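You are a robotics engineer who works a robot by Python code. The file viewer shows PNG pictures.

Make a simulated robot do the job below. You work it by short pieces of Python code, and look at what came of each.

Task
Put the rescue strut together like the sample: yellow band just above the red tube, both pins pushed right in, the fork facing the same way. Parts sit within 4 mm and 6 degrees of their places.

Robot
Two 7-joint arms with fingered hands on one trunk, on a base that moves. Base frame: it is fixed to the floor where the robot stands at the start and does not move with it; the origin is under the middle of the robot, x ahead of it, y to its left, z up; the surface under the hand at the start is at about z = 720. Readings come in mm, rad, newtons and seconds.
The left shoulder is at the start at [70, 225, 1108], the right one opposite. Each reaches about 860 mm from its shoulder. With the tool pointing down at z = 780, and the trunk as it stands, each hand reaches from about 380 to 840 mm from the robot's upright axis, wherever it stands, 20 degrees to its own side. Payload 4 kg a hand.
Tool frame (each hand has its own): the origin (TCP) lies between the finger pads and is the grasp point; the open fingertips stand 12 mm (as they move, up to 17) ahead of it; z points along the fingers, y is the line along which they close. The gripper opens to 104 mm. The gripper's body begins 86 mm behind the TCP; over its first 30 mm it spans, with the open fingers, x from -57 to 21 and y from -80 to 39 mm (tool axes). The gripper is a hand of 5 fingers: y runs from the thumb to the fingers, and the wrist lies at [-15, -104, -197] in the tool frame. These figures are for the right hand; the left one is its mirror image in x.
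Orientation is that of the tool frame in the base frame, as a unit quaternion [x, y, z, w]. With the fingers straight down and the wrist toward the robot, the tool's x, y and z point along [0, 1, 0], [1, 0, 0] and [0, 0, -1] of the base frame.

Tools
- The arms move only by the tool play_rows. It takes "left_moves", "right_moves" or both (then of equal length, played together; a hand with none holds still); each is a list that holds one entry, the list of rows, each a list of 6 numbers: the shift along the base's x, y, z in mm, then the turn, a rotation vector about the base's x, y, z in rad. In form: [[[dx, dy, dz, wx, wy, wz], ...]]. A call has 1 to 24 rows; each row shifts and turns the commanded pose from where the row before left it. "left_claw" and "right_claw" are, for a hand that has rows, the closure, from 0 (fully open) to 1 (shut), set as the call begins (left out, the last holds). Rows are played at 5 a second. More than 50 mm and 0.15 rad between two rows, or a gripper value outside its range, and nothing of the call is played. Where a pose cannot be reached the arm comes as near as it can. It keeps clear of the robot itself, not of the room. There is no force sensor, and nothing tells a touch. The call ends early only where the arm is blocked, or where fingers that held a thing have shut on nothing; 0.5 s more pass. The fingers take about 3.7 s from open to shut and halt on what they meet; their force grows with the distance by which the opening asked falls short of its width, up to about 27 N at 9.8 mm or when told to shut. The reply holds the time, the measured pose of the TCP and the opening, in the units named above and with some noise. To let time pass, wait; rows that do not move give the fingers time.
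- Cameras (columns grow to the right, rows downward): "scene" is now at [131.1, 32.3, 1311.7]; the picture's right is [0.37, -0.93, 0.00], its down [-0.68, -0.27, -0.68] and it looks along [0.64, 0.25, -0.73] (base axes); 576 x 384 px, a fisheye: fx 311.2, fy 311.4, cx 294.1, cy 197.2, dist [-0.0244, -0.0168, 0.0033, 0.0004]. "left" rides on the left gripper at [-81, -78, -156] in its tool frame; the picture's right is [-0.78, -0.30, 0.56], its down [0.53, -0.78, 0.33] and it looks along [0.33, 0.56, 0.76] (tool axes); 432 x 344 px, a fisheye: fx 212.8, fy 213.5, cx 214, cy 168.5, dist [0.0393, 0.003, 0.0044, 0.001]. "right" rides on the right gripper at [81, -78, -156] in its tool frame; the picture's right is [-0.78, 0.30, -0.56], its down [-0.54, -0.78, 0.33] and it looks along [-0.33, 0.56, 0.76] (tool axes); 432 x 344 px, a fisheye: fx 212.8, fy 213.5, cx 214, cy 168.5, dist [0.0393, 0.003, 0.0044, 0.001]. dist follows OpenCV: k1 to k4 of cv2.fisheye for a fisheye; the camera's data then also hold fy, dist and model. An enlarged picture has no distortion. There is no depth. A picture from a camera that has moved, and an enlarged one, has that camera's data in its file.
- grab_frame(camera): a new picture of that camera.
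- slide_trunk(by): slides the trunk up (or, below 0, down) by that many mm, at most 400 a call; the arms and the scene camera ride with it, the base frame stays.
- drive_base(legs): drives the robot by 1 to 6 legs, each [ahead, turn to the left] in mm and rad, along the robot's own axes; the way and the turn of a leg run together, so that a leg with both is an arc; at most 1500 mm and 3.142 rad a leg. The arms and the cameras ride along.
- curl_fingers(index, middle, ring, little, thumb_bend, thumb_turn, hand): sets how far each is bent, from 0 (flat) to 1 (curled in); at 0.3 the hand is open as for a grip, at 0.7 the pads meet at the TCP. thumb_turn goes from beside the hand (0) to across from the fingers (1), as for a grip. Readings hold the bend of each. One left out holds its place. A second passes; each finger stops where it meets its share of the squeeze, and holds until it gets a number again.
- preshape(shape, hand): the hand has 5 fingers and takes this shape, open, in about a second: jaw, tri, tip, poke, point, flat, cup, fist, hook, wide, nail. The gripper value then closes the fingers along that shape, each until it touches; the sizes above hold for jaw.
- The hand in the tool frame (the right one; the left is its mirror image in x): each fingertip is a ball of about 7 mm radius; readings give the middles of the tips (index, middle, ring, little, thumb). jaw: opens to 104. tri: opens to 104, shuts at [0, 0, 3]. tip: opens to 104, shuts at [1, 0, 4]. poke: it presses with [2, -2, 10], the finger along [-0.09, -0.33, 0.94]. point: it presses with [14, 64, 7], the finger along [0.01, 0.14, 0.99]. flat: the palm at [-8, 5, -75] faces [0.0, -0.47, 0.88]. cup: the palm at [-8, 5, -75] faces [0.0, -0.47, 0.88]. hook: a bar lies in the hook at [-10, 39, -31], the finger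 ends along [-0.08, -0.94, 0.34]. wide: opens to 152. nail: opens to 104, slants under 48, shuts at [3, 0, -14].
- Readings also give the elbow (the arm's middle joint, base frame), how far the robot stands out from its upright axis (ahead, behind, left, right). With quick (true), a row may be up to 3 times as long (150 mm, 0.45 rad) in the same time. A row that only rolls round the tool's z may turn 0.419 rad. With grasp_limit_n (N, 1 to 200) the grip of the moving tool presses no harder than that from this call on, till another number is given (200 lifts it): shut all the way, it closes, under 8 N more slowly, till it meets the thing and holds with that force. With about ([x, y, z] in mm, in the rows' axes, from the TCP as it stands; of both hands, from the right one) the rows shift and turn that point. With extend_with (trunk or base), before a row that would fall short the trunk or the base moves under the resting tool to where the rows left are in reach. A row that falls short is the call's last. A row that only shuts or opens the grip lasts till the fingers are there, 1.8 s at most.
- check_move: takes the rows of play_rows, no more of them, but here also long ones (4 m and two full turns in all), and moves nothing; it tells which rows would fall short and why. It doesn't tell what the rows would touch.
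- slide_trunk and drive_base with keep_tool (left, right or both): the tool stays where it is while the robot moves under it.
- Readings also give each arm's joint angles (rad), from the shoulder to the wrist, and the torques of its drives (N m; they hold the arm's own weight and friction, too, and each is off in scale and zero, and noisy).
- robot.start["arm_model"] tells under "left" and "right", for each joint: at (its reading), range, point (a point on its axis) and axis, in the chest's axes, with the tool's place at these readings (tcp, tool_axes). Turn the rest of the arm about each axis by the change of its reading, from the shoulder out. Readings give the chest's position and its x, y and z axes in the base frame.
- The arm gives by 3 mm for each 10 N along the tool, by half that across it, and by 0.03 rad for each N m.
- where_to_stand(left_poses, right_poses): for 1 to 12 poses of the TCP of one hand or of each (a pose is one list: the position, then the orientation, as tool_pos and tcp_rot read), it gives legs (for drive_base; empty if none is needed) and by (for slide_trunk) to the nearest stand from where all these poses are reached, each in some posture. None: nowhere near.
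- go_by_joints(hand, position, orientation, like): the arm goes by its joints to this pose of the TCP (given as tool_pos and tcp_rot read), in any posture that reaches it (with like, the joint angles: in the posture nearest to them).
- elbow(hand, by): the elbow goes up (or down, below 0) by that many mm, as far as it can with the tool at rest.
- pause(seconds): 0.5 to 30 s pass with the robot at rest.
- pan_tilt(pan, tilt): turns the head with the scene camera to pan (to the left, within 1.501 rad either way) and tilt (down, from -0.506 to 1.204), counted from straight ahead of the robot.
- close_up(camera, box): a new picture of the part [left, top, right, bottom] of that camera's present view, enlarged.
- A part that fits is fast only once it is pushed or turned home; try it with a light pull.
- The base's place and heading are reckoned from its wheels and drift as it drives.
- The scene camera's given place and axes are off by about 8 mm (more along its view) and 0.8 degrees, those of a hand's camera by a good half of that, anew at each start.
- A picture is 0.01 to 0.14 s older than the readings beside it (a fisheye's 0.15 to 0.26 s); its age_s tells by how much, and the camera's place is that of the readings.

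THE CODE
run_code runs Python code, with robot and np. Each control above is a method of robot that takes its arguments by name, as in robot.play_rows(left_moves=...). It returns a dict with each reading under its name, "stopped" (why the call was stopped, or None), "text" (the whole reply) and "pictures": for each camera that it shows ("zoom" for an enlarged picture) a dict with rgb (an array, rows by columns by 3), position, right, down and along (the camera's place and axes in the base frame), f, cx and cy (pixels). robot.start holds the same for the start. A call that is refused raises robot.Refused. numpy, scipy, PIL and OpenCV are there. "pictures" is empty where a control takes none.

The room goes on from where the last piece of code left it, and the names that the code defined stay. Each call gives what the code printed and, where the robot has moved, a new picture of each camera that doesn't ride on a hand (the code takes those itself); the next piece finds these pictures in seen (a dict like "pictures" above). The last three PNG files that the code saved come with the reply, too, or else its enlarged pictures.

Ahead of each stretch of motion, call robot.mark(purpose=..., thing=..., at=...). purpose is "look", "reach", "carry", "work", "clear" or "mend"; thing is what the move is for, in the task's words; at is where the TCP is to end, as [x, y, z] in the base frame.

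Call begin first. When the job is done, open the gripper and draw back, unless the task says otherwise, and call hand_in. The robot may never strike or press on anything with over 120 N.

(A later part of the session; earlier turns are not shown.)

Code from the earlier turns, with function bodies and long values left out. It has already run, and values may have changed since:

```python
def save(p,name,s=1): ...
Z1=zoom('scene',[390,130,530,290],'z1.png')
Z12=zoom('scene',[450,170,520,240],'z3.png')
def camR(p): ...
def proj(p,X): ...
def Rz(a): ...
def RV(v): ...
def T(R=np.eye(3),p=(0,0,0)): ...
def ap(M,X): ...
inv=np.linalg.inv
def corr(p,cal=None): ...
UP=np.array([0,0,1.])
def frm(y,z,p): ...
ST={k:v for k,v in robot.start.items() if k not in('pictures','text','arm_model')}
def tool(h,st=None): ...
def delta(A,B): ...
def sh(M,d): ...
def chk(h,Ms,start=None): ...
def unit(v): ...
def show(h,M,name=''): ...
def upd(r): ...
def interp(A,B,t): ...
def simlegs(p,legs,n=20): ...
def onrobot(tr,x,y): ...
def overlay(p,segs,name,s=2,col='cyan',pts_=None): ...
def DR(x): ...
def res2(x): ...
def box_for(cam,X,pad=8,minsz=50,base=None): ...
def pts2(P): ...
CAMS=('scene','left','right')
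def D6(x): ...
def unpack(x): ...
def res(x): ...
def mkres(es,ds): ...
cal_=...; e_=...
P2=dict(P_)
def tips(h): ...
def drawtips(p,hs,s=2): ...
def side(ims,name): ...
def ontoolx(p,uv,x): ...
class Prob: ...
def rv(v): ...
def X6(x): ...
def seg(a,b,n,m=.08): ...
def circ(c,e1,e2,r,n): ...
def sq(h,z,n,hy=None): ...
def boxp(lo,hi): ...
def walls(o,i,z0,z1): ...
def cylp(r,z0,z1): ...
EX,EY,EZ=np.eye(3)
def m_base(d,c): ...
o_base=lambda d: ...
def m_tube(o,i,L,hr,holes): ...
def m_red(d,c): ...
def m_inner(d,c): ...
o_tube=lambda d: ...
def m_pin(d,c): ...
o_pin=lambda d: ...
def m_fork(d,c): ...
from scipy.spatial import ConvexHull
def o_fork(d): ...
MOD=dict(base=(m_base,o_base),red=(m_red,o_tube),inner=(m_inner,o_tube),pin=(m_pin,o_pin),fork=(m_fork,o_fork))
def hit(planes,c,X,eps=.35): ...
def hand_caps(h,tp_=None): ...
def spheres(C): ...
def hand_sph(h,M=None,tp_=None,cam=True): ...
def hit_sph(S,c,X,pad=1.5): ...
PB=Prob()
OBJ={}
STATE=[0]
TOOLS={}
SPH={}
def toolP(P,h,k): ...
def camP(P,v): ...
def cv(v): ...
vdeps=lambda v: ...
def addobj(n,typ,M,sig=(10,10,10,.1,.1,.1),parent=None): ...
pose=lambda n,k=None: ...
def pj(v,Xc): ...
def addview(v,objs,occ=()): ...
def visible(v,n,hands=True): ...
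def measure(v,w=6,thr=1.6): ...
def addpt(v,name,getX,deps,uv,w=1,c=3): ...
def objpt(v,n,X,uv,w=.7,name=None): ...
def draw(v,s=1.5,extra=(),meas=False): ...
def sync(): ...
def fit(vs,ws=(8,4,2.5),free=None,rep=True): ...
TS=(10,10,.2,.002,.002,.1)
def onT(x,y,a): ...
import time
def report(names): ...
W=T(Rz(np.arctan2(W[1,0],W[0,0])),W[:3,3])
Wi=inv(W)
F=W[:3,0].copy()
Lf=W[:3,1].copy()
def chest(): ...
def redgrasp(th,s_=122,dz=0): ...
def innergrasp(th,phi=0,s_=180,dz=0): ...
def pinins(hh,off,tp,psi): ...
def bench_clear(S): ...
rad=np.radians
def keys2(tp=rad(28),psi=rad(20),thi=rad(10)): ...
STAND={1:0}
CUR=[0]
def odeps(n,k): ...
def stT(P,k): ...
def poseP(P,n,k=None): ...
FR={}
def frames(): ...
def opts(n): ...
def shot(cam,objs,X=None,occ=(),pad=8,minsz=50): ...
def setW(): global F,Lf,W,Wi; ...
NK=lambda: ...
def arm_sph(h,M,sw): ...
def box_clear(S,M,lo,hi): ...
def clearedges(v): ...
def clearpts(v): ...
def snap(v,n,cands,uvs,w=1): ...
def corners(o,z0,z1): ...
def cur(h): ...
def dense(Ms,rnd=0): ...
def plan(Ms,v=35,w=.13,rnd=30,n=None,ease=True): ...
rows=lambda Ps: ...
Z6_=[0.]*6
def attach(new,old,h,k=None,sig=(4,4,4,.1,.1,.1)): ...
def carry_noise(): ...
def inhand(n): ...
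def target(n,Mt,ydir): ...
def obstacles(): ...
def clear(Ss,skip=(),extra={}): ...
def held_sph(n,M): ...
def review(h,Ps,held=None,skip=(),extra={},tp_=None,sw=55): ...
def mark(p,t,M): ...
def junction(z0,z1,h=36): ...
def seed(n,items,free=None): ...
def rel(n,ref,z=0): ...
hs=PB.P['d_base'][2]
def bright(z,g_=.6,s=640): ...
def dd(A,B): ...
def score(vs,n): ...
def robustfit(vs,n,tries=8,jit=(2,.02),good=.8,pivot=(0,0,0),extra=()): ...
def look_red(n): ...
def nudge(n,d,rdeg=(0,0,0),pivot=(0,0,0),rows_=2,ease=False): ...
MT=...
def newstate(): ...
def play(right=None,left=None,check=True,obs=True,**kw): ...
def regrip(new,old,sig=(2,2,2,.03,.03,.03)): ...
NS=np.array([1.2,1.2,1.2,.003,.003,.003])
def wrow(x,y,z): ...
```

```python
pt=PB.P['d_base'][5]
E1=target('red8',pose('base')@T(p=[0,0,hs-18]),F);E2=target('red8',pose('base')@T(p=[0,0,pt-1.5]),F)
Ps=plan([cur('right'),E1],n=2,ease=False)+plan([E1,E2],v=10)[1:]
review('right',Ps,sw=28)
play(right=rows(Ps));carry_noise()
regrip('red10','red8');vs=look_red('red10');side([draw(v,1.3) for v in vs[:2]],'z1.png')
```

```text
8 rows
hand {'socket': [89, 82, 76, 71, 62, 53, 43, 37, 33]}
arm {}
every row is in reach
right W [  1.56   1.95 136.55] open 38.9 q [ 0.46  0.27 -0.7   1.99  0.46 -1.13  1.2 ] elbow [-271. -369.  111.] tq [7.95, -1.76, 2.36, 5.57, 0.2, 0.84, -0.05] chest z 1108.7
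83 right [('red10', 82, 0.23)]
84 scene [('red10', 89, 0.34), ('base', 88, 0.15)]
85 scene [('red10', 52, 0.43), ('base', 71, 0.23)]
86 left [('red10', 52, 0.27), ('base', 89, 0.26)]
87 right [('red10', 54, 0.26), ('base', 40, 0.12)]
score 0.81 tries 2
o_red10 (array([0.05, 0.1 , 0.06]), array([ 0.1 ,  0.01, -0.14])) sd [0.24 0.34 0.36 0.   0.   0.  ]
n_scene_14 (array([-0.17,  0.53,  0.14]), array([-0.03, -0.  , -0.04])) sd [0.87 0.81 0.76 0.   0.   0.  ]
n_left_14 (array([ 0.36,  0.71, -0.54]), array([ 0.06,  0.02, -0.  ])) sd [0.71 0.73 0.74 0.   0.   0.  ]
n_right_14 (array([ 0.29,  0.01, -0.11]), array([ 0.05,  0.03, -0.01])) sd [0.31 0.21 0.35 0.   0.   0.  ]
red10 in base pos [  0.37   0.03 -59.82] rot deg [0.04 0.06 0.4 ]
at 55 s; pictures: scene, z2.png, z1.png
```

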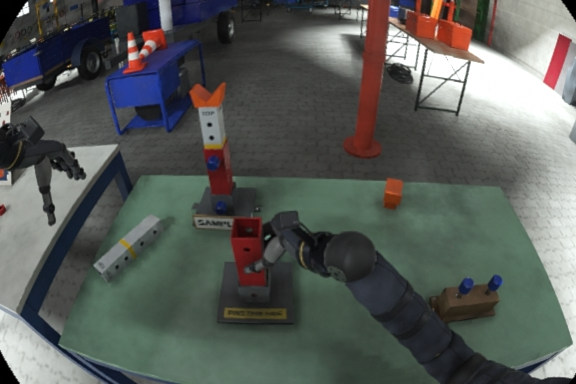

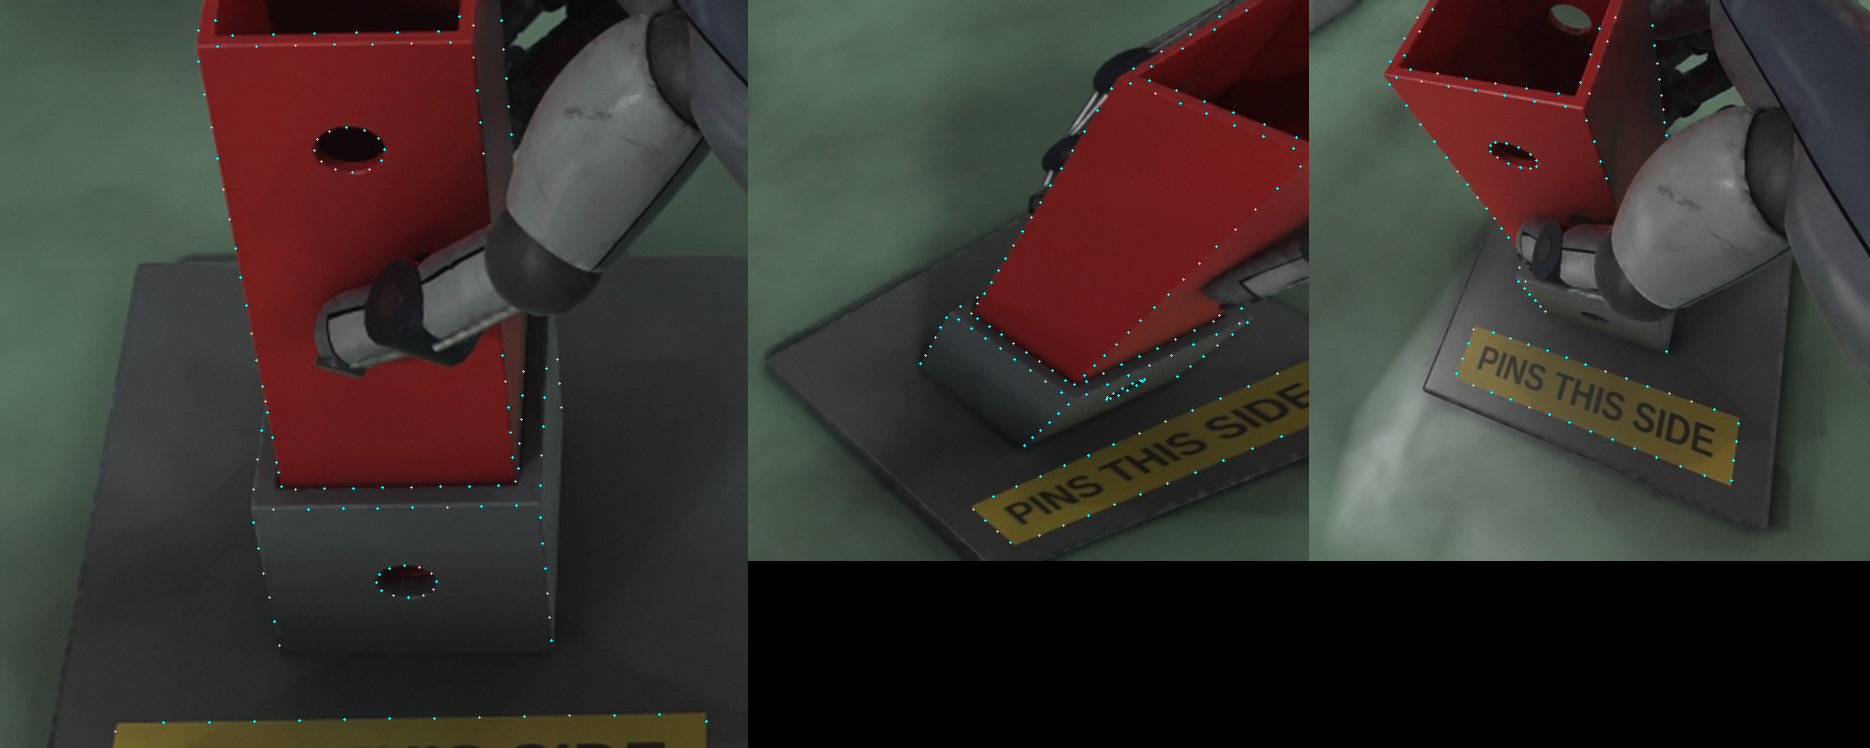

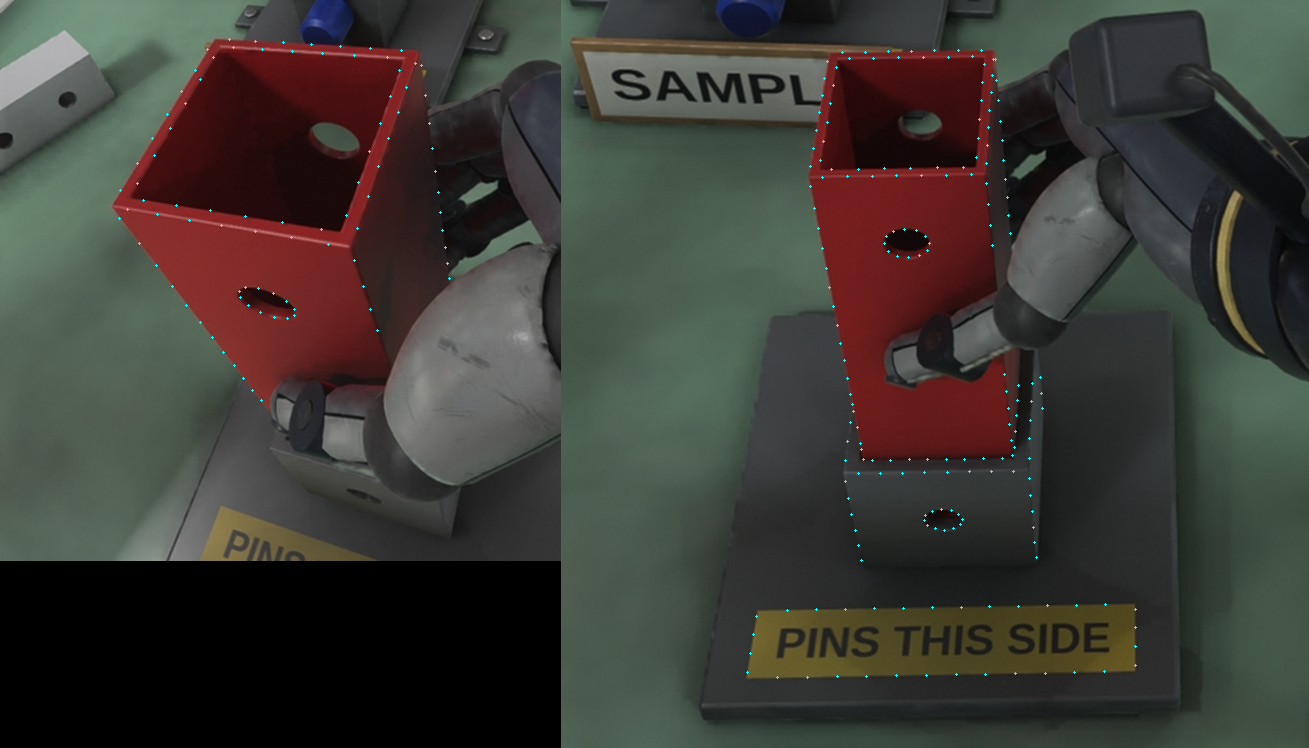

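```python
addobj('red','red',inv(pose('base'))@pose('red10'),(.6,.6,.4,.015,.015,.02),'base')
mark('clear','red tube',sh(cur('right'),-Lf*70+UP*25))
r=upd(robot.preshape(shape='tri',hand='right'));print(ST['right_fingertips'],ST['right_opening'],ST['right_bend']);newstate();carry_noise()
vs=[shot('right',['red','base']),shot('scene',['red','base']),shot('left',['red','base'],junction(12,125,60)),shot('scene',['p1','p2'])]
fit(vs,(8,4,2,2),free=['o_red','o_p1','o_p2']+NK());rel('red','base',hs)
TP=rad(30);PD=np.array([-np.sin(TP),0,np.cos(TP)]);PC=np.array([-2,0,3.5])
def pingrasp(n,yaw):
    M=pose(n);d=M[:3,2];y=Rz(yaw)@F;y=unit(y-d*(y@d));l=np.cross(-d,y)
    G=frm(y,l*np.sin(TP)+d*np.cos(TP),[0,0,0]);G[:3,3]=ap(M,[0,0,-13.5])-G[:3,:3]@PC;return G
G=pingrasp('p2',rad(15));print(G[:3,:3]@PD)
A=cur('right');Ps=plan([A,sh(A,-Lf*70+UP*25),sh(G,UP*45+Lf*25),G],v=40,rnd=35)
RED=lambda:dict(red=(pose('red'),(-25,-25,0),(25,25,201)))
tp_=np.array(ST['right_fingertips']);tp_[[0,1,4],1]*=.7
review('right',Ps,extra=RED(),tp_=tp_,sw=28)
```

```text
[[8.4, 54.4, 3.4], [-8.7, 57.9, 4.0], [-25.6, -2.3, -42.6], [-36.7, -9.2, -57.1], [-0.3, -59.2, 1.3]] 94.4 [0.34, 0.31, 0.87, 0.93, 0.35, 0.98]
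88 right [('red', 9, 1.59), ('base', 10, 0.8)]
89 scene [('red', 33, 0.3), ('base', 29, 0.74)]
90 left [('red', 3, 0.09), ('base', 31, 1.14)]
91 scene [('p1', 86, 0.19), ('p2', 82, 0.25)]
red in base pos [  0.48  -0.26 -59.83] rot deg [0.18 0.07 1.94]
[ 0.  0. -1.]
14 rows
hand {'p1': [323, 307, 281, 255, 229, 206, 186, 169, 146, 124, 108, 83, 53, 26, 14], 'p2': [251, 236, 214, 192, 172, 156, 136, 115, 100, 77, 56, 43, 26, 14, 12], 'rack': [268, 257, 240, 224, 208, 188, 168, 147, 124, 108, 95, 81, 64, 42, 31], 'red': [6, 6, 18, 51, 86, 121, 156, 191, 226, 261, 296, 331, 365, 381, 387]}
arm {}
every row is in reach
at 56 s; pictures: scene, 230_zoom.png, 231_zoom.png, 232_zoom.png
```

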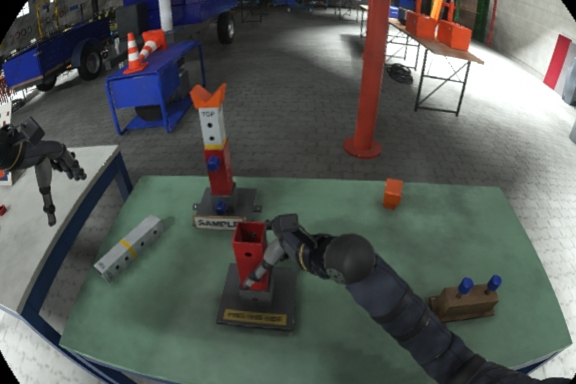

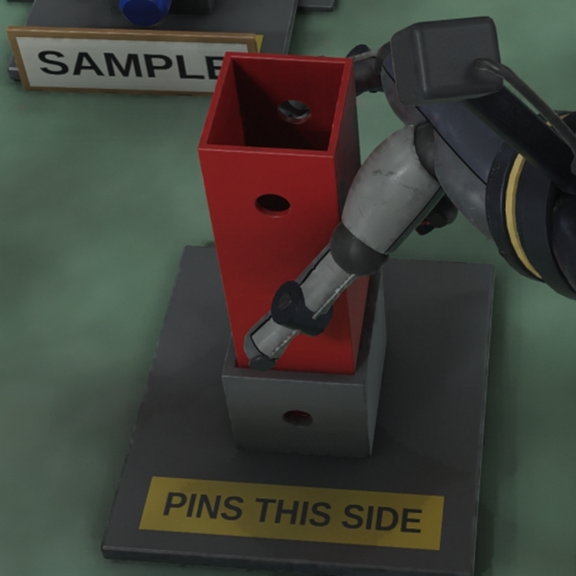

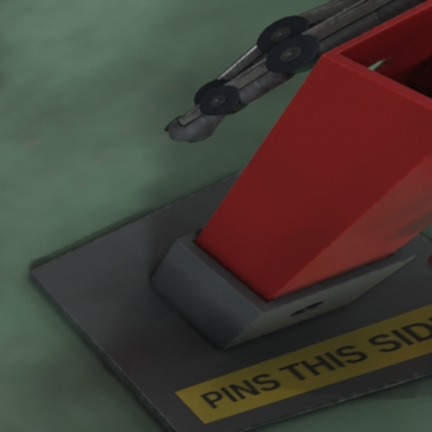

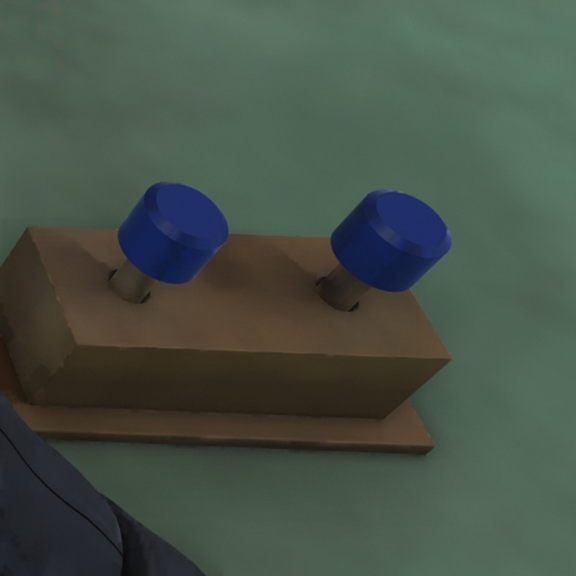

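```python
for v in vs[:3]: clearedges(v)
for n in NK(): PB.P[n][:]=PB.P[n.rsplit('_',1)[0]+'_%d'%(STATE[0]-1)]
BASE0=pose('base').copy()
regrip('base2','base',TS);BASE='base2'
OBJ['red']['parent']='base2';PB.P['o_red'][:]=0
for v in vs[:3]: v['objs']=['red','base2']
db=PB.P['d_base'];lab=[(x,y*db[8],db[5]) for x in db[6:8] for y in(1,-1)]
seed('base2',[(vs[1],lab+corners(db[0],db[2],db[2]),[(151,476),(138,528),(443,496),(441,549),(222,376),(365,384)])])
fit(vs,(8,4,2,2),free=['o_red','o_base2','o_p1','o_p2']+NK());rel('red','base2',hs)
print('base moved',dd(BASE0,pose('base2')));report(NK())
side([draw(v,1.1) for v in vs[:3]],'z1.png')
```

```text
88 right [('red', 49, 0.41), ('base2', 16, 0.6)]
89 scene [('red', 49, 0.65), ('base2', 34, 0.86)]
90 left [('red', 29, 0.66), ('base2', 66, 0.9)]
91 scene [('p1', 85, 0.23), ('p2', 83, 0.25)]
red in base2 pos [  0.53  -0.3  -59.9 ] rot deg [-0.01  0.05  0.61]
base moved [-7.02 -4.65 -0.03 -0.02 -0.01 -3.33]
n_scene_15 (array([-0.3 ,  0.32, -1.2 ]), array([-0.01,  0.12,  0.04])) sd [0.8  0.87 0.8  0.   0.   0.  ]
n_left_15 (array([ 0.19,  0.12, -0.76]), array([ 0.08, -0.09, -0.05])) sd [0.88 0.87 0.87 0.   0.   0.  ]
n_right_15 (array([-0.11, -0.34, -0.93]), array([-0.03,  0.13, -0.02])) sd [0.5  0.69 0.59 0.   0.   0.  ]
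at 56 s; pictures: z1.png
```

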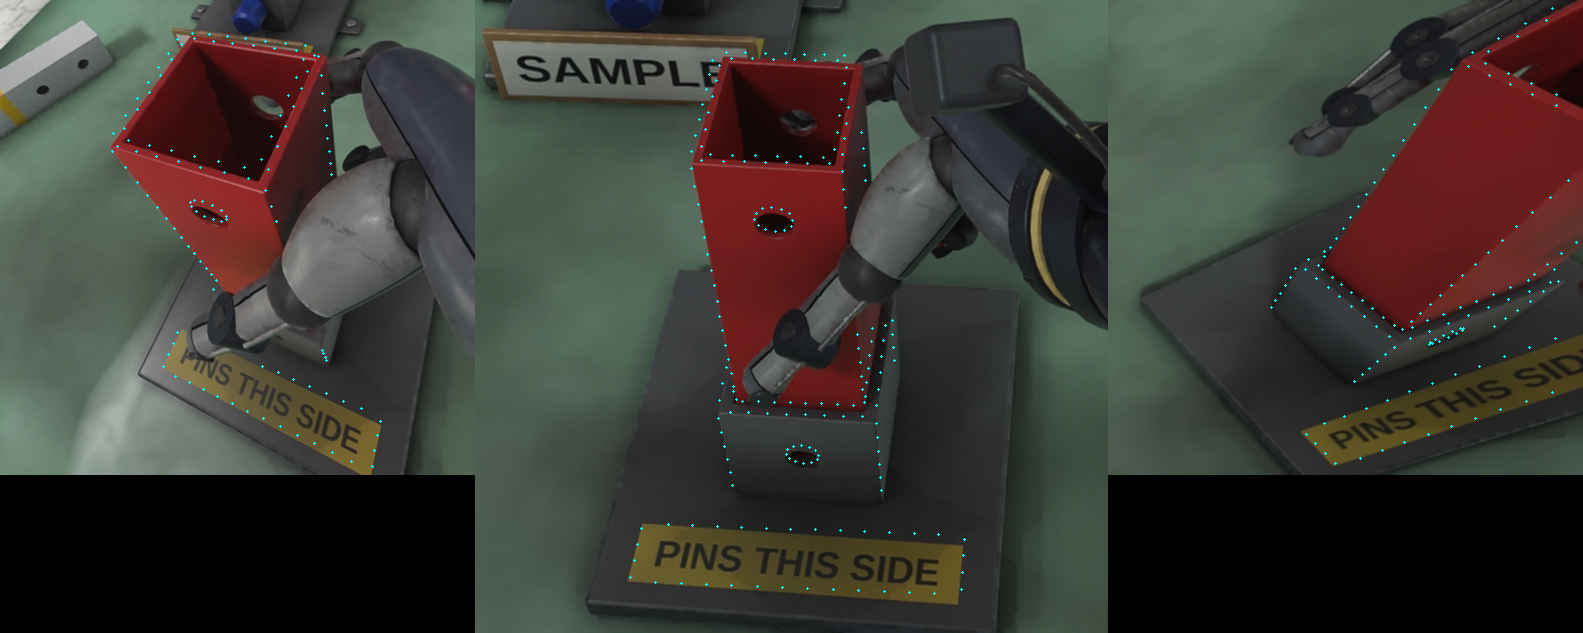

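```python
def seedx(n,items,free=None):
    ids=set()
    for v,X,uv in items: objpt(v,n,np.array(X,float),uv,w=1);ids.add(v['id'])
    for k_ in PB.blocks:
        if k_[1]=='pt' and k_[0] in ids: PB.blocks[k_]=PB.blocks[k_][:3]+(50,)
    PB.solve(free or ['o_'+n],it=6,only=lambda k_:k_[1]=='pt' and k_[0] in ids)
    print('seed res',[np.round(b[1](PB.P)).tolist() for k_,b in PB.blocks.items() if k_[1]=='pt' and k_[0] in ids])
    for v,_,_ in items: clearpts(v)
for n in NK(): PB.P[n][:]=PB.P[n.rsplit('_',1)[0]+'_%d'%(STATE[0]-1)]
v=vs[1]
seedx('base2',[(v,(db[6],-db[8],db[5]),(151,476)),(v,(db[7],-db[8],db[5]),(138,528)),(v,(db[6],db[8],db[5]),(443,496)),(v,(db[7],db[8],db[5]),(441,549)),(v,(db[0],-db[0],db[2]),(222,376)),(v,(db[0],db[0],db[2]),(365,384))])
fit(vs,(6,4,2,2),free=['o_red','o_base2','o_p1','o_p2']+NK());rel('red','base2',hs)
print('base moved',dd(BASE0,pose('base2')));report(NK())
side([draw(v,1.1) for v in vs[:3]],'z1.png')
```

```text
seed res [[1.0, -1.0], [0.0, 0.0], [2.0, -1.0], [-1.0, 0.0], [-1.0, -0.0], [-0.0, 1.0]]
88 right [('red', 83, 0.18), ('base2', 31, 0.15)]
89 scene [('red', 83, 0.33), ('base2', 91, 0.14)]
90 left [('red', 38, 0.19), ('base2', 86, 0.4)]
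91 scene [('p1', 86, 0.23), ('p2', 84, 0.28)]
red in base2 pos [  0.16  -0.42 -59.93] rot deg [ 0.12  0.06 -0.01]
base moved [-8.75 -5.52 -0.04 -0.01  0.02 -5.31]
n_scene_15 (array([-0.11, -0.13, -1.67]), array([0. , 0.1, 0.1])) sd [0.78 0.81 0.72 0.   0.   0.  ]
n_left_15 (array([-0.53, -0.47,  0.57]), array([-0.02, -0.07,  0.05])) sd [0.81 0.84 0.85 0.   0.   0.  ]
n_right_15 (array([ 0.79, -0.59, -0.66]), array([-0.04,  0.18,  0.03])) sd [0.45 0.61 0.47 0.   0.   0.  ]
at 56 s; pictures: z1.png
```

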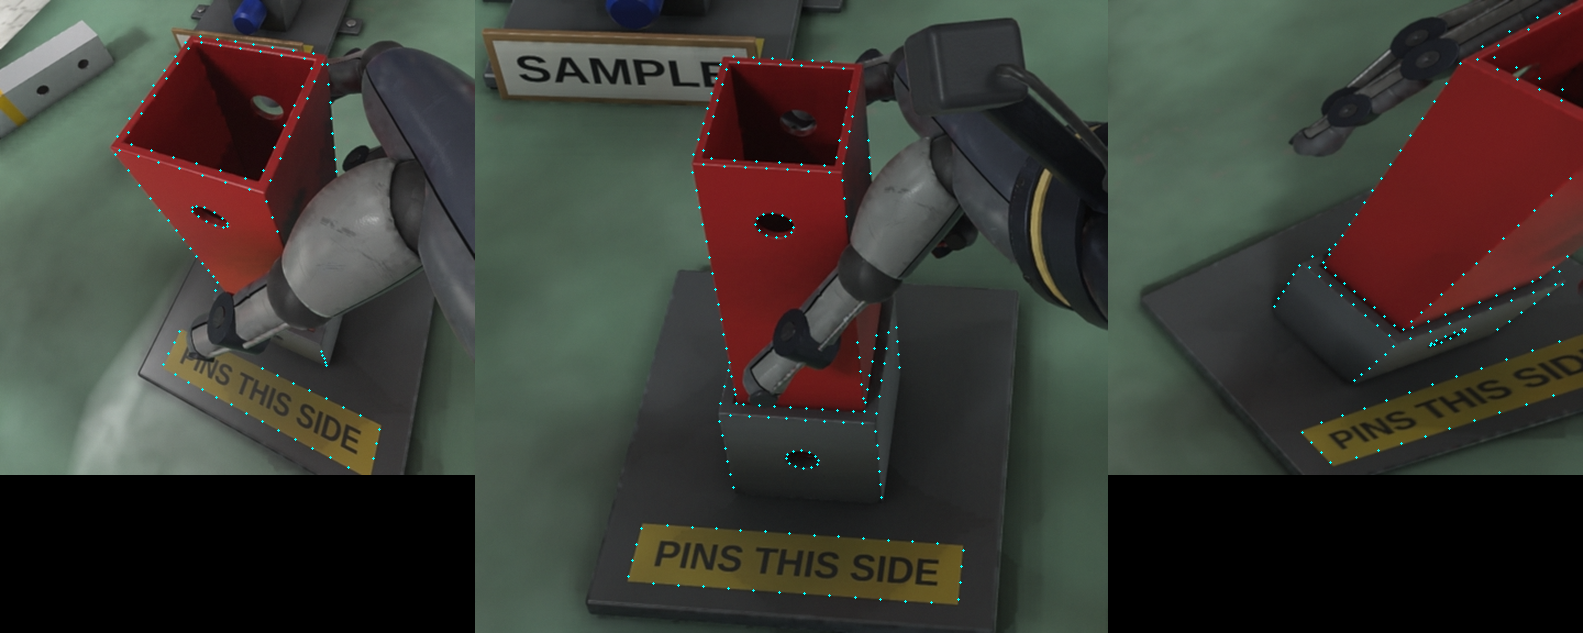

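```python
_ob=obstacles
def obstacles():
    o=_ob();B=pose(BASE);o['plate']=(B,)+o['plate'][1:];o['socket']=(B,)+o['socket'][1:];o.update(RED());return o
def junction(z0,z1,h=36): return ap(pose(BASE),corners(h,z0,z1))
TP=rad(32);PD=np.array([-np.sin(TP),0,np.cos(TP)]);PC=np.array([0,0,3.5])
G=pingrasp('p2',rad(15))
A=cur('right');Ps=plan([A,sh(A,-Lf*70+UP*25-F*6),sh(G,UP*50+Lf*20),G],v=40,rnd=35)
review('right',Ps,tp_=tp_,sw=28)
mark('reach','first pin',G)
play(right=rows(Ps),right_claw=.35);print(ST['right_fingertips'])
vs=[shot('right',['p2']),shot('scene',['red',BASE]),shot('scene',['p1','p2'])]
a_=[draw(v,1.3) for v in vs[::2]]
fit(vs,(16,10,6,3,2),free=NK());report(NK())
print('error to grasp',dd(pingrasp('p2',rad(15)),cur('right')))
side(a_+[draw(vs[0],1.3)],'z1.png');save(FR['right'],'r.png',2)
```

```text
14 rows
hand {'p1': [324, 308, 282, 255, 228, 204, 184, 166, 142, 121, 105, 79, 49, 22, 11], 'p2': [251, 237, 215, 193, 172, 156, 133, 113, 98, 74, 55, 42, 25, 13, 11], 'rack': [269, 257, 241, 224, 208, 187, 166, 145, 123, 108, 95, 83, 66, 42, 30], 'red': [-4, -1, 16, 44, 79, 115, 151, 187, 224, 260, 297, 334, 367, 380, 385]}
arm {}
every row is in reach
right W [ -73.25 -441.59  103.25] open 67.4 q [-0.34  1.1   0.33  1.83  1.76 -1.08 -0.11] elbow [-452. -595.  249.] tq [3.53, 11.27, 6.66, 3.92, 0.77, 0.7, 0.1] chest z 1108.5
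[[8.0, 41.4, 3.9], [-9.1, 41.0, 4.1], [-24.8, -7.4, -55.7], [-35.2, -7.8, -62.4], [0.1, -40.6, 3.1]]
92 right [('p2', 77, 0.27)]
93 scene [('red', 110, 0.29), ('base2', 99, 0.19)]
94 scene [('p2', 84, 0.3)]
n_scene_16 (array([ 0.13, -0.68,  0.16]), array([-0.03,  0.06,  0.09])) sd [0.6  0.62 0.42 0.   0.   0.  ]
n_left_16 (array([0., 0., 0.]), array([0., 0., 0.])) sd [1.2 1.2 1.2 0.  0.  0. ]
n_right_16 (array([ 2.53, -0.59, -2.06]), array([-0.02,  0.04, -0.01])) sd [0.18 0.16 0.34 0.   0.   0.  ]
error to grasp [-0.78  0.6   3.83  0.13 -0.01  0.07]
at 59 s; pictures: scene, z1.png, r.png
```

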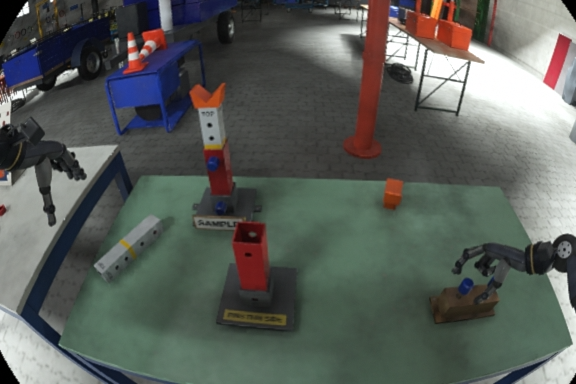

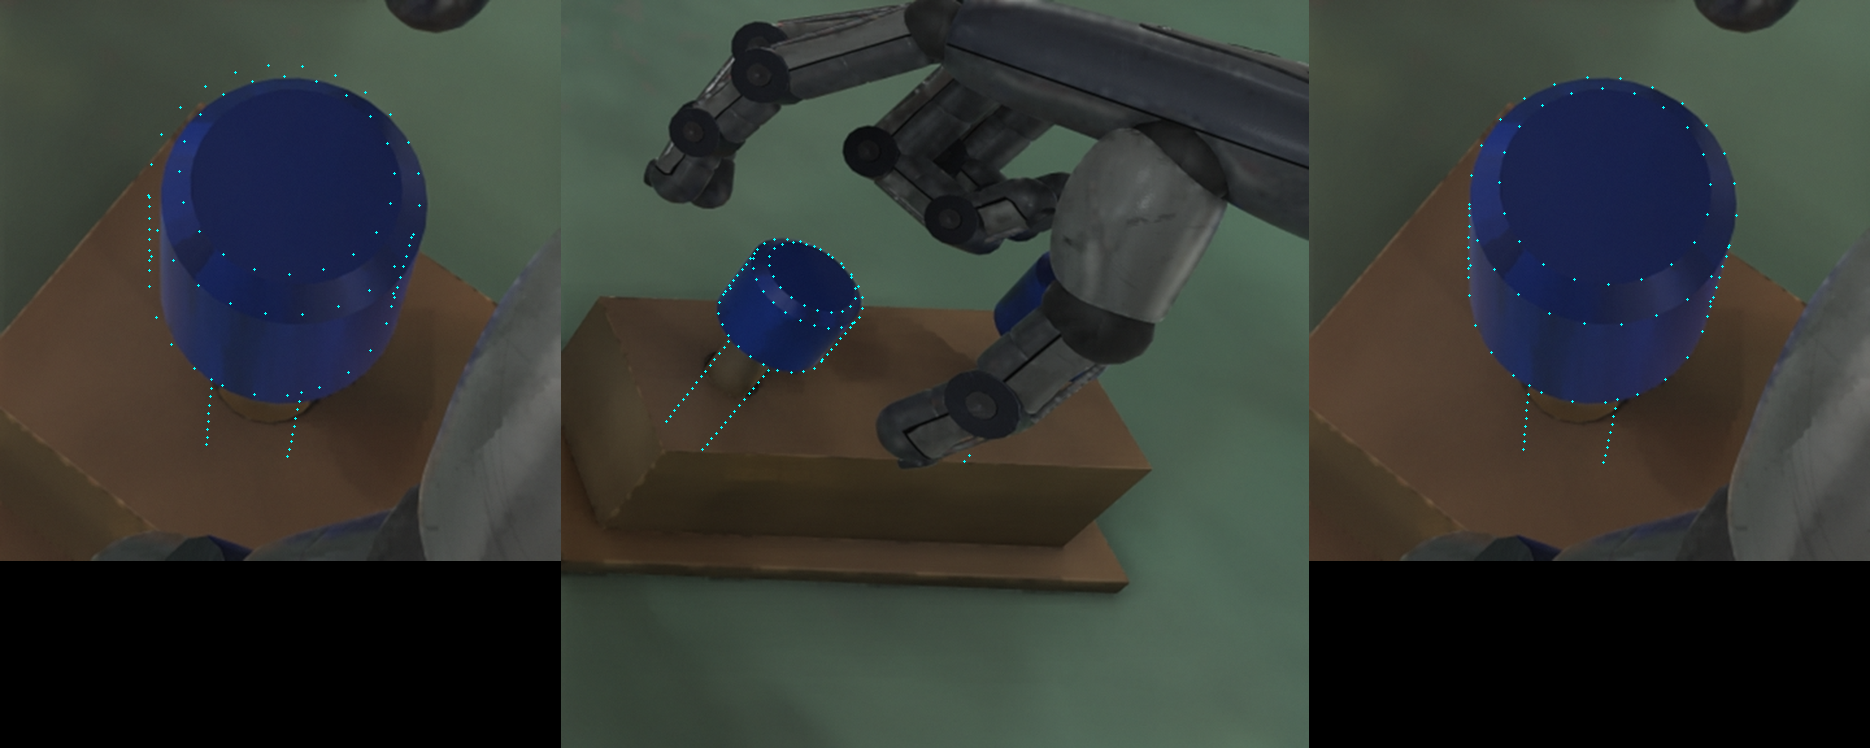

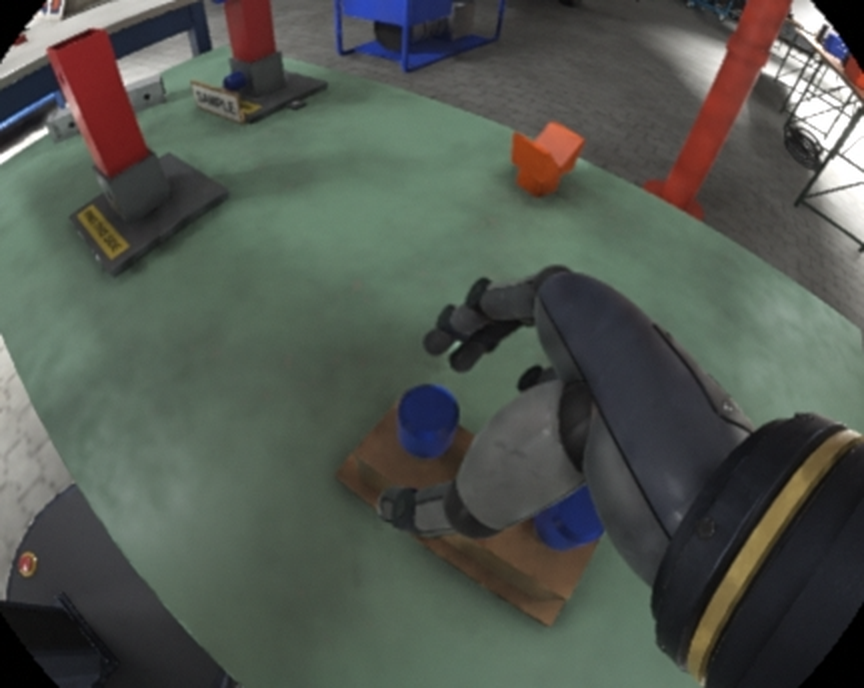

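```python
k=STATE[0]
def addtips(v,h,L,w=.4):
    for i,x,y in L:
        n='tip_%s_%d_%d'%(h,i,v['k'])
        if n not in PB.P: PB.add(n,ST[h+'_fingertips'][i],.6)
        addpt(v,n,lambda P,h=h,n=n,k=v['k']:ap(toolP(P,h,k),P[n]),[n,'n_%s_%d'%(h,v['k'])],np.array([x,y]),w=w,c=10)
        print('tip res',i,PB.blocks[v['id'],'pt',n][1](PB.P))
addtips(vs[2],'right',[(0,117/1.3,181/1.3),(1,148/1.3,186/1.3),(4,346/1.3,430/1.3)])
vs+=[shot('right',['red',BASE]),shot('right',['fork0']),shot('left',['red',BASE])]
t0=time.time();fit(vs,(6,3),free=NK(),rep=False);fit(vs,(2,));print(time.time()-t0)
report(['zt','cal_right','cal_scene','cal_left','o_p2']+NK()+['d_'+t for t in MOD])
print('error to grasp',dd(pingrasp('p2',rad(15)),cur('right')));rel('red',BASE,PB.P['d_base'][2])
```

```text
tip res 0 [-1.03 -4.15]
tip res 1 [-3.07 -2.43]
tip res 4 [ 1.04 -2.24]
92 right [('p2', 76, 0.16)]
93 scene [('red', 110, 0.24), ('base2', 99, 0.18)]
94 scene [('p2', 83, 0.22)]
95 right [('red', 99, 0.37), ('base2', 95, 0.18)]
96 right [('fork0', 121, 0.5)]
97 left [('red', 68, 0.2), ('base2', 92, 0.19)]
2.464139699935913
zt [717.77] sd [0.69]
cal_right (array([-2.45, -1.91, -3.49]), array([ 0.11,  0.12, -0.07])) sd [0.37 0.36 0.49 0.   0.   0.  ]
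cal_scene (array([-5.41,  3.8 ,  2.89]), array([ 0.06, -0.22, -0.81])) sd [0.78 0.78 0.86 0.   0.   0.  ]
cal_left (array([-4.46,  0.14,  5.31]), array([-0.27,  0.34,  0.31])) sd [0.5  0.51 0.7  0.   0.   0.  ]
o_p2 (array([-0.36, -2.76,  2.72]), array([0.09, 0.  , 0.  ])) sd [1.08 1.02 0.58 0.   0.   0.  ]
n_scene_16 (array([ 0.14, -0.38,  0.09]), array([-0.02,  0.03,  0.03])) sd [0.8  0.77 0.64 0.   0.   0.  ]
n_left_16 (array([ 0.29,  0.57, -0.6 ]), array([ 0.02, -0.04, -0.02])) sd [0.72 0.76 0.72 0.   0.   0.  ]
n_right_16 (array([ 1.89, -0.5 , -1.64]), array([-0.13,  0.13, -0.08])) sd [0.66 0.58 0.58 0.   0.   0.  ]
d_base [30.64 25.76 71.85 42.62  6.47 12.3  46.18 70.38 65.38] sd [0.04 0.04 0.34 0.34 0.05 0.35 0.1  0.11 0.09]
d_red [ 24.96  22.13 200.66   6.54  30.34  29.58] sd [0.03 0.04 0.28 0.04 0.14 0.09]
d_inner [ 21.6   19.71 221.42   6.22  30.18  80.4  140.82 176.07 111.52 123.56] sd [0.05 0.54 0.34 0.07 0.28 0.29 0.3  0.32 0.25 0.26]
d_pin [14.04 27.13  3.04  5.96 79.98 10.02  2.5 ] sd [0.03 0.12 0.04 0.06 3.   3.   3.  ]
d_fork [23.99 35.75 29.07 69.64 41.04 28.05 29.8  17.77] sd [0.06 0.14 0.15 0.16 0.29 0.18 0.17 0.06]
error to grasp [-0.85  0.49  3.58  0.2  -0.16  0.07]
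red in base2 pos [  0.11  -0.47 -59.84] rot deg [ 0.07 -0.    0.02]
at 59 s; pictures: 245_zoom.png, 246_zoom.png, 247_zoom.png
```

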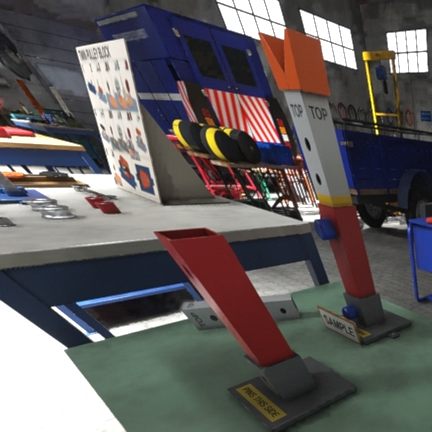

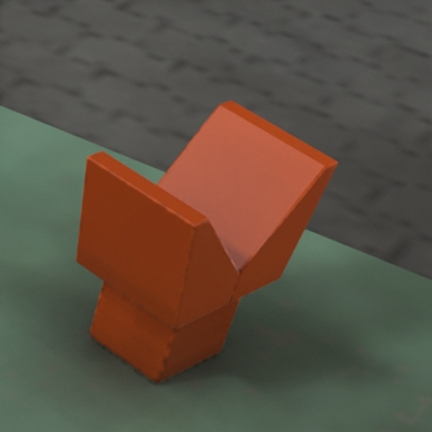

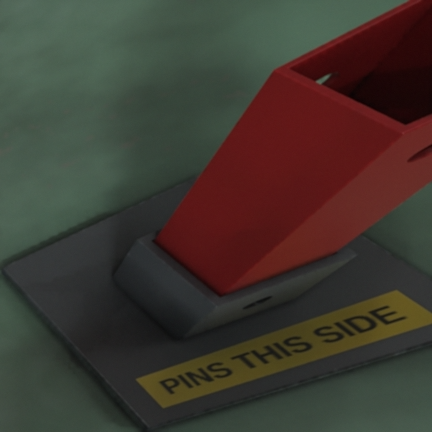

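```python
G=pingrasp('p2',rad(15));e=delta(cur('right'),G);e[3:]=[0,0,0]
play(right=[e]+[Z6_]*9,right_claw=1);carry_noise();print(ST['right_fingertips'])
attach('pa1','p2','right',sig=(3,3,3,.1,.1,.1))
vs=[shot('right',['pa1']),shot('scene',['pa1'],pad=14),shot('scene',['red',BASE]),shot('right',['fork0']),shot('right',[BASE],occ=['red'])]
robustfit(vs,'pa1',good=.5,tries=4)
def pininfo(n):
    H=inhand(n);print('pin dir in tool',H[:3,2],'origin',H[:3,3],'\ntips in pin frame (r,z)',[(round(np.hypot(*p[:2]),1),round(p[2],1)) for p in ap(inv(H),np.array(ST['right_fingertips'])[[0,1,4]])])
pininfo('pa1');print(dd(pose('p2'),pose('pa1')))
side([draw(v,1.4) for v in vs[:2]],'z1.png')
```

```text
right W [ -72.52 -439.62   99.15] open 18.2 q [-0.33  1.1   0.32  1.82  1.75 -1.07 -0.12] elbow [-454. -596.  248.] tq [3.25, 10.91, 7.2, 3.58, 0.92, 0.71, 0.19] chest z 1108.5
[[10.1, 17.0, 4.6], [-10.2, 14.1, 3.4], [-25.5, -6.9, -59.3], [-36.0, -8.3, -65.2], [-0.2, -19.2, 2.7]]
98 right [('pa1', 55, 0.13)]
99 scene [('pa1', 67, 0.24)]
100 scene [('red', 110, 0.25), ('base2', 99, 0.16)]
101 right [('fork0', 118, 0.67)]
102 right [('base2', 97, 0.26)]
score 0.75 tries 2
pin dir in tool [-0.51  0.01  0.86] origin [-3.37 -0.89 12.08] 
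tips in pin frame (r,z) [(np.float64(19.6), np.float64(-13.1)), (np.float64(18.2), np.float64(-3.8)), (np.float64(18.3), np.float64(-9.9))]
[-1.54  0.26  0.83  1.22 -0.37 -0.12]
at 61 s; pictures: scene, z1.png
```

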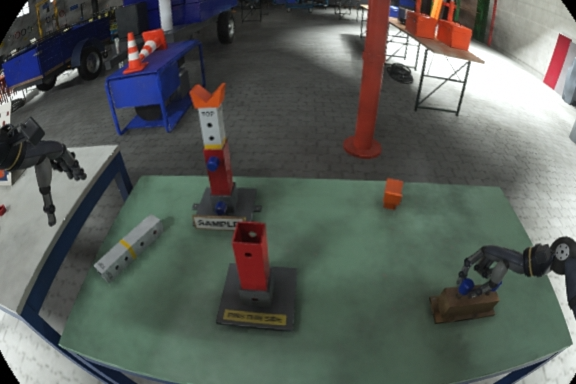

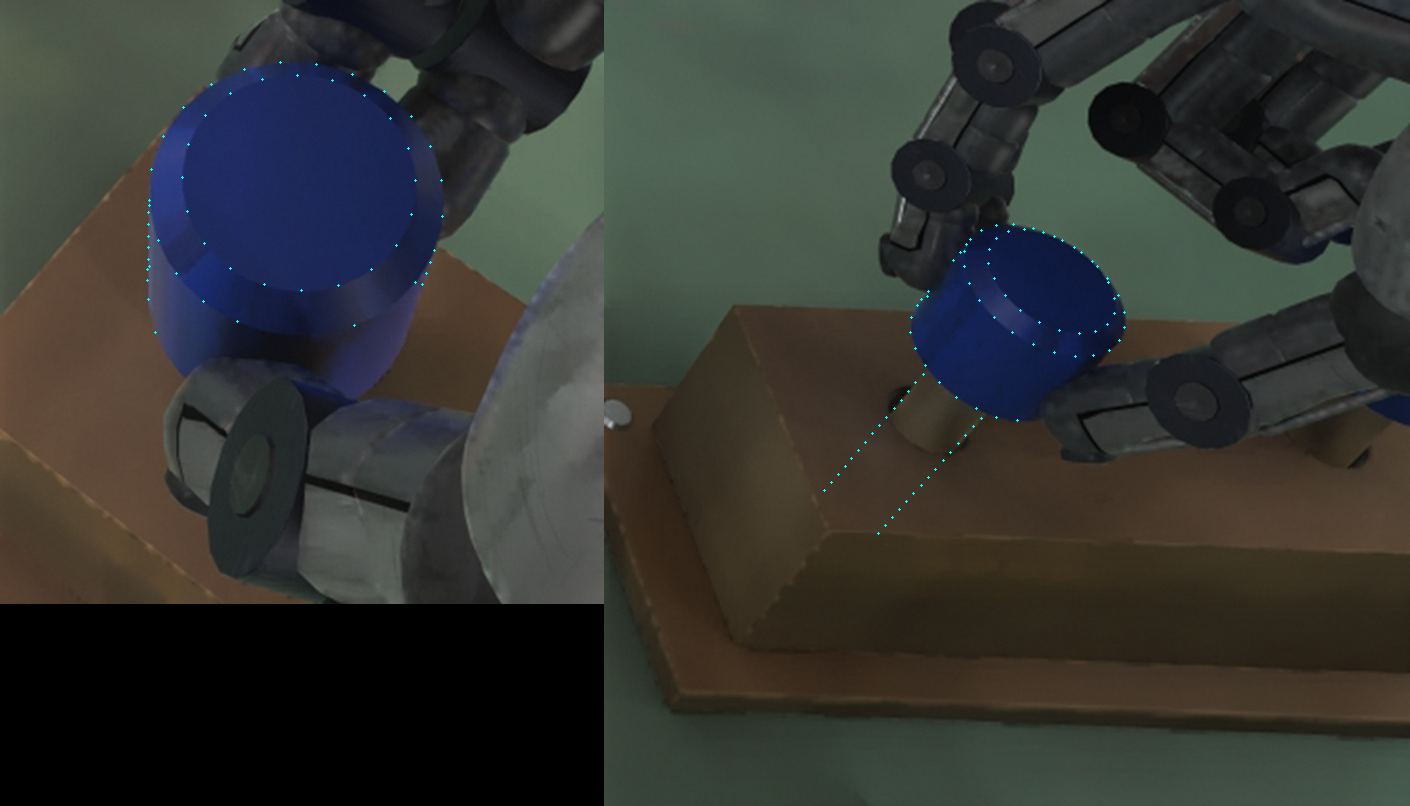

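```python
g=type('o',(),P2);c1={c:cal_[c]+e_[c] for c in CAMS} if isinstance(e_,dict) else None
Sm=T(Rz(g.sa),[g.sx,g.sy,g.zt]);xs=np.arange(-80,-20,.5)
for p,uv,z in((Z12,(203,366),g.pt+170),(Z1,(293,305),g.pt+170),(Z1,(200,414),g.hh)):
    d=np.linalg.norm(proj(corr(p,c1),ap(Sm,np.c_[xs,0*xs,0*xs+z]))-uv,axis=1);print(xs[d.argmin()],d.min())
def pintarget(n,ref,z,front,psi=rad(20),face=None,tilt=(0,0)):
    # pin origin at 'front' mm before the axis of ref, pointing into the holes
    R=pose(ref);d=R[:3,0]*np.sign(R[:3,0]@F);l=np.cross(R[:3,2],d);H=inhand(n)
    yt=RV(-d*psi)@l;Mt=frm(yt,d,ap(R,[0,0,z])-d*front)
    Hn=frm(EY,H[:3,2],H[:3,3]);return Mt@inv(Hn)
db=PB.P['d_base']
for ps in(15,25,35):
    E=pintarget('pa1',BASE,db[3],db[0]+82+6,rad(ps));E2=pintarget('pa1',BASE,db[3],db[0]+3,rad(ps))
    print('psi',ps);A=cur('right');up_=sh(A,UP*80);mid=sh(interp(up_,sh(E,UP*50),.5),F*50+UP*15)
    print(clear([hand_sph('right',interp(E,E2,t)) for t in np.linspace(0,1,5)]))
    print(chk('right',[up_,mid,sh(E,UP*40),E,sh(E,-F*8),sh(E,-F*16),E2],A)['text'].split('\n')[0])
```

```text
-51.0 3.4773152178155917
-49.5 0.6263999855755549
-43.5 0.4007830559743915
psi 15
{'table': [23, 23, 23, 23, 23], 'plate': [47, 28, 13, 11, 11], 'socket': [84, 63, 41, 20, -1], 'red': [90, 69, 47, 26, 5]}
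every row is in reach
psi 25
{'table': [21, 21, 20, 20, 20], 'plate': [47, 27, 11, 9, 9], 'socket': [84, 63, 41, 20, -1], 'red': [90, 69, 47, 26, 5]}
every row is in reach
psi 35
{'table': [18, 18, 18, 18, 18], 'plate': [45, 26, 9, 6, 6], 'socket': [84, 63, 41, 20, -1], 'red': [90, 69, 47, 26, 5]}
every row is in reach
at 61 s; pictures: scene
```

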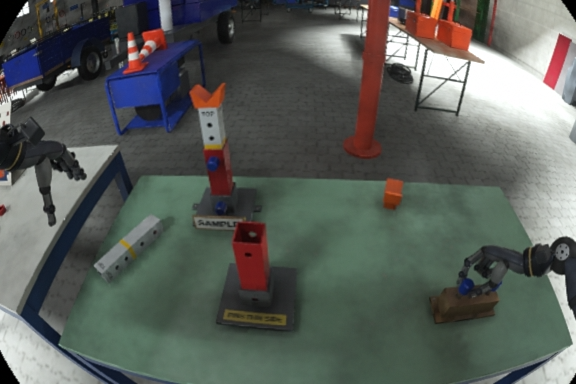

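```python
PB.P['d_pin'][4]=PB.mu['d_pin'][4]=77.2
PSI=rad(18)
E=sh(pintarget('pa1',BASE,db[3],db[0]+77+10,PSI),UP*6)
up_=sh(A,UP*85);mid=sh(interp(up_,sh(E,UP*50),.5),F*45+UP*15)
Ps=plan([A,sh(A,UP*60)],n=3,ease=False);Ps[1]=sh(A,UP*12);Ps[2]=sh(A,UP*34)
Ps+=plan([Ps[-1],sh(A,UP*100),mid,sh(E,UP*30-Lf*12),E],v=38,w=.14,rnd=35)[1:]
review('right',Ps,'pa1',skip=['p2'],sw=50)
```

```text
21 rows
hand {'table': [82, 94, 116, 142, 165, 179, 175, 170, 164, 158, 153, 148, 141, 130, 119, 108, 96, 85, 74, 61, 40, 28], 'p1': [9, 18, 38, 62, 77, 103, 120, 139, 161, 185, 210, 236, 262, 288, 314, 342, 369, 397, 425, 452, 466, 468], 'rack': [22, 34, 56, 82, 105, 119, 116, 117, 124, 136, 153, 172, 193, 213, 234, 257, 282, 307, 334, 362, 379, 383]}
arm {}
held {'table': [24, 36, 58, 84, 106, 119, 114, 110, 107, 105, 103, 102, 100, 96, 92, 88, 85, 81, 77, 66, 47, 35], 'plate': [351, 352, 354, 358, 363, 347, 322, 298, 273, 247, 222, 197, 172, 147, 123, 100, 81, 70, 66, 60, 43, 31], 'socket': [393, 394, 396, 400, 401, 382, 355, 326, 297, 268, 239, 210, 182, 154, 127, 102, 82, 55, 26, 19, 24, 25], 'rack': [-27, -24, -2, 24, 46, 59, 56, 61, 76, 96, 121, 147, 173, 199, 226, 254, 284, 315, 347, 377, 394, 399], 'red': [398, 398, 398, 398, 398, 372, 342, 313, 283, 254, 224, 195, 168, 143, 122, 100, 82, 60, 33, 25, 31, 31]}
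every row is in reach
at 61 s; pictures: scene
```

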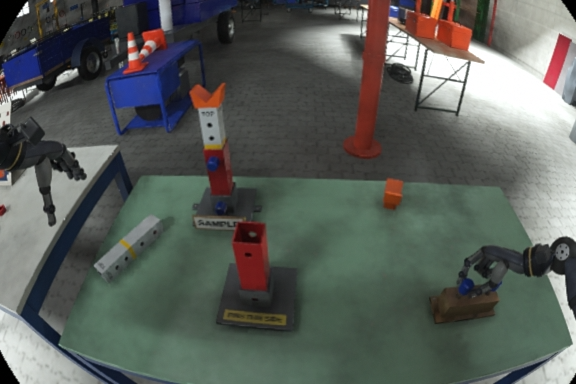

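```python
_mp=m_pin
def m_pin2(d,c):
    kr,kl,kc,sr,sl,tl,tr=d;S=[_mp(d,c)];a=np.arctan2(c[1],c[0]);D=np.hypot(c[0],c[1])
    rc=sr+(tr-sr)*(c[2]-(sl-tl))/tl
    for s_ in(1,-1):
        t=a+s_*np.arccos(np.clip(rc/D,-1,1));S.append(seg((sr*np.cos(t),sr*np.sin(t),sl-tl),(tr*np.cos(t),tr*np.sin(t),sl),5))
    S.append(circ((0,0,sl),EX,EY,tr,10));return np.vstack(S)
def o_pin2(d):
    kr,kl,kc,sr,sl,tl,tr=d;t=np.arange(12)*np.pi/6
    e=ConvexHull(np.vstack([np.c_[r*np.cos(t),r*np.sin(t),0*t+z] for r,z in((sr,sl-tl-.5),(tr,sl))])).equations
    return o_pin(d)+[np.c_[e[:,:3],-e[:,3]]]
MOD['pin']=(m_pin2,o_pin2)
Ps=Ps[:4];mid=sh(interp(up_,sh(E,UP*50),.55),F*35+UP*15-Lf*10)
Ps+=plan([Ps[-1],sh(A,UP*100),mid,sh(E,UP*25-Lf*35-F*3),E],v=38,w=.14,rnd=30)[1:]
review('right',Ps,'pa1',skip=['p2','table','rack','p1'],sw=50)
c=clear([held_sph('pa1',M) for M in Ps]);assert min(c['socket'])>=8 and min(c['red'])>=8
mark('carry','first pin',E)
play(right=rows(Ps));print(ST['right_fingertips'])
regrip('pa2','pa1',(3,3,3,.15,.15,.15))
def look_pin(n,ref,z,occ=(),good=.6):
    hole=ap(pose(ref),[(25*s_,y,z+dz) for s_ in[np.sign(-pose(ref)[:3,0]@F)] for y in(-36,36) for dz in(-20,32)])
    X=np.vstack([opts(n),hole]);o=[n,BASE,'red']+list(occ)
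    vs=[shot('right',o,X),shot('scene',o,X),shot('scene',o),shot('left',o,X),shot('right',o)];return [v for v in vs if v]
vs=look_pin('pa2',BASE,db[3])
side([draw(v,1.4) for v in vs[:2]],'z1.png');side([draw(v,1.1) for v in vs[2:]],'z2.png')
```

```text
21 rows
hand {}
arm {}
held {'plate': [351, 351, 353, 357, 362, 346, 323, 299, 275, 251, 226, 202, 177, 153, 129, 105, 84, 68, 61, 53, 38, 31], 'socket': [393, 394, 396, 400, 401, 382, 356, 328, 299, 271, 243, 215, 187, 160, 135, 111, 91, 66, 38, 7, 9, 9], 'red': [398, 398, 398, 398, 398, 373, 344, 315, 286, 258, 230, 202, 175, 150, 131, 110, 93, 72, 43, 15, 16, 16]}
every row is in reach
Traceback (most recent call last):
  File "code62", line 17, in <module>
    c=clear([held_sph('pa1',M) for M in Ps]);assert min(c['socket'])>=8 and min(c['red'])>=8
                                                    ^^^^^^^^^^^^^^^^^^^^^^^^^^^^^^^^^^^^^^^^
AssertionError
at 61 s; pictures: scene
```

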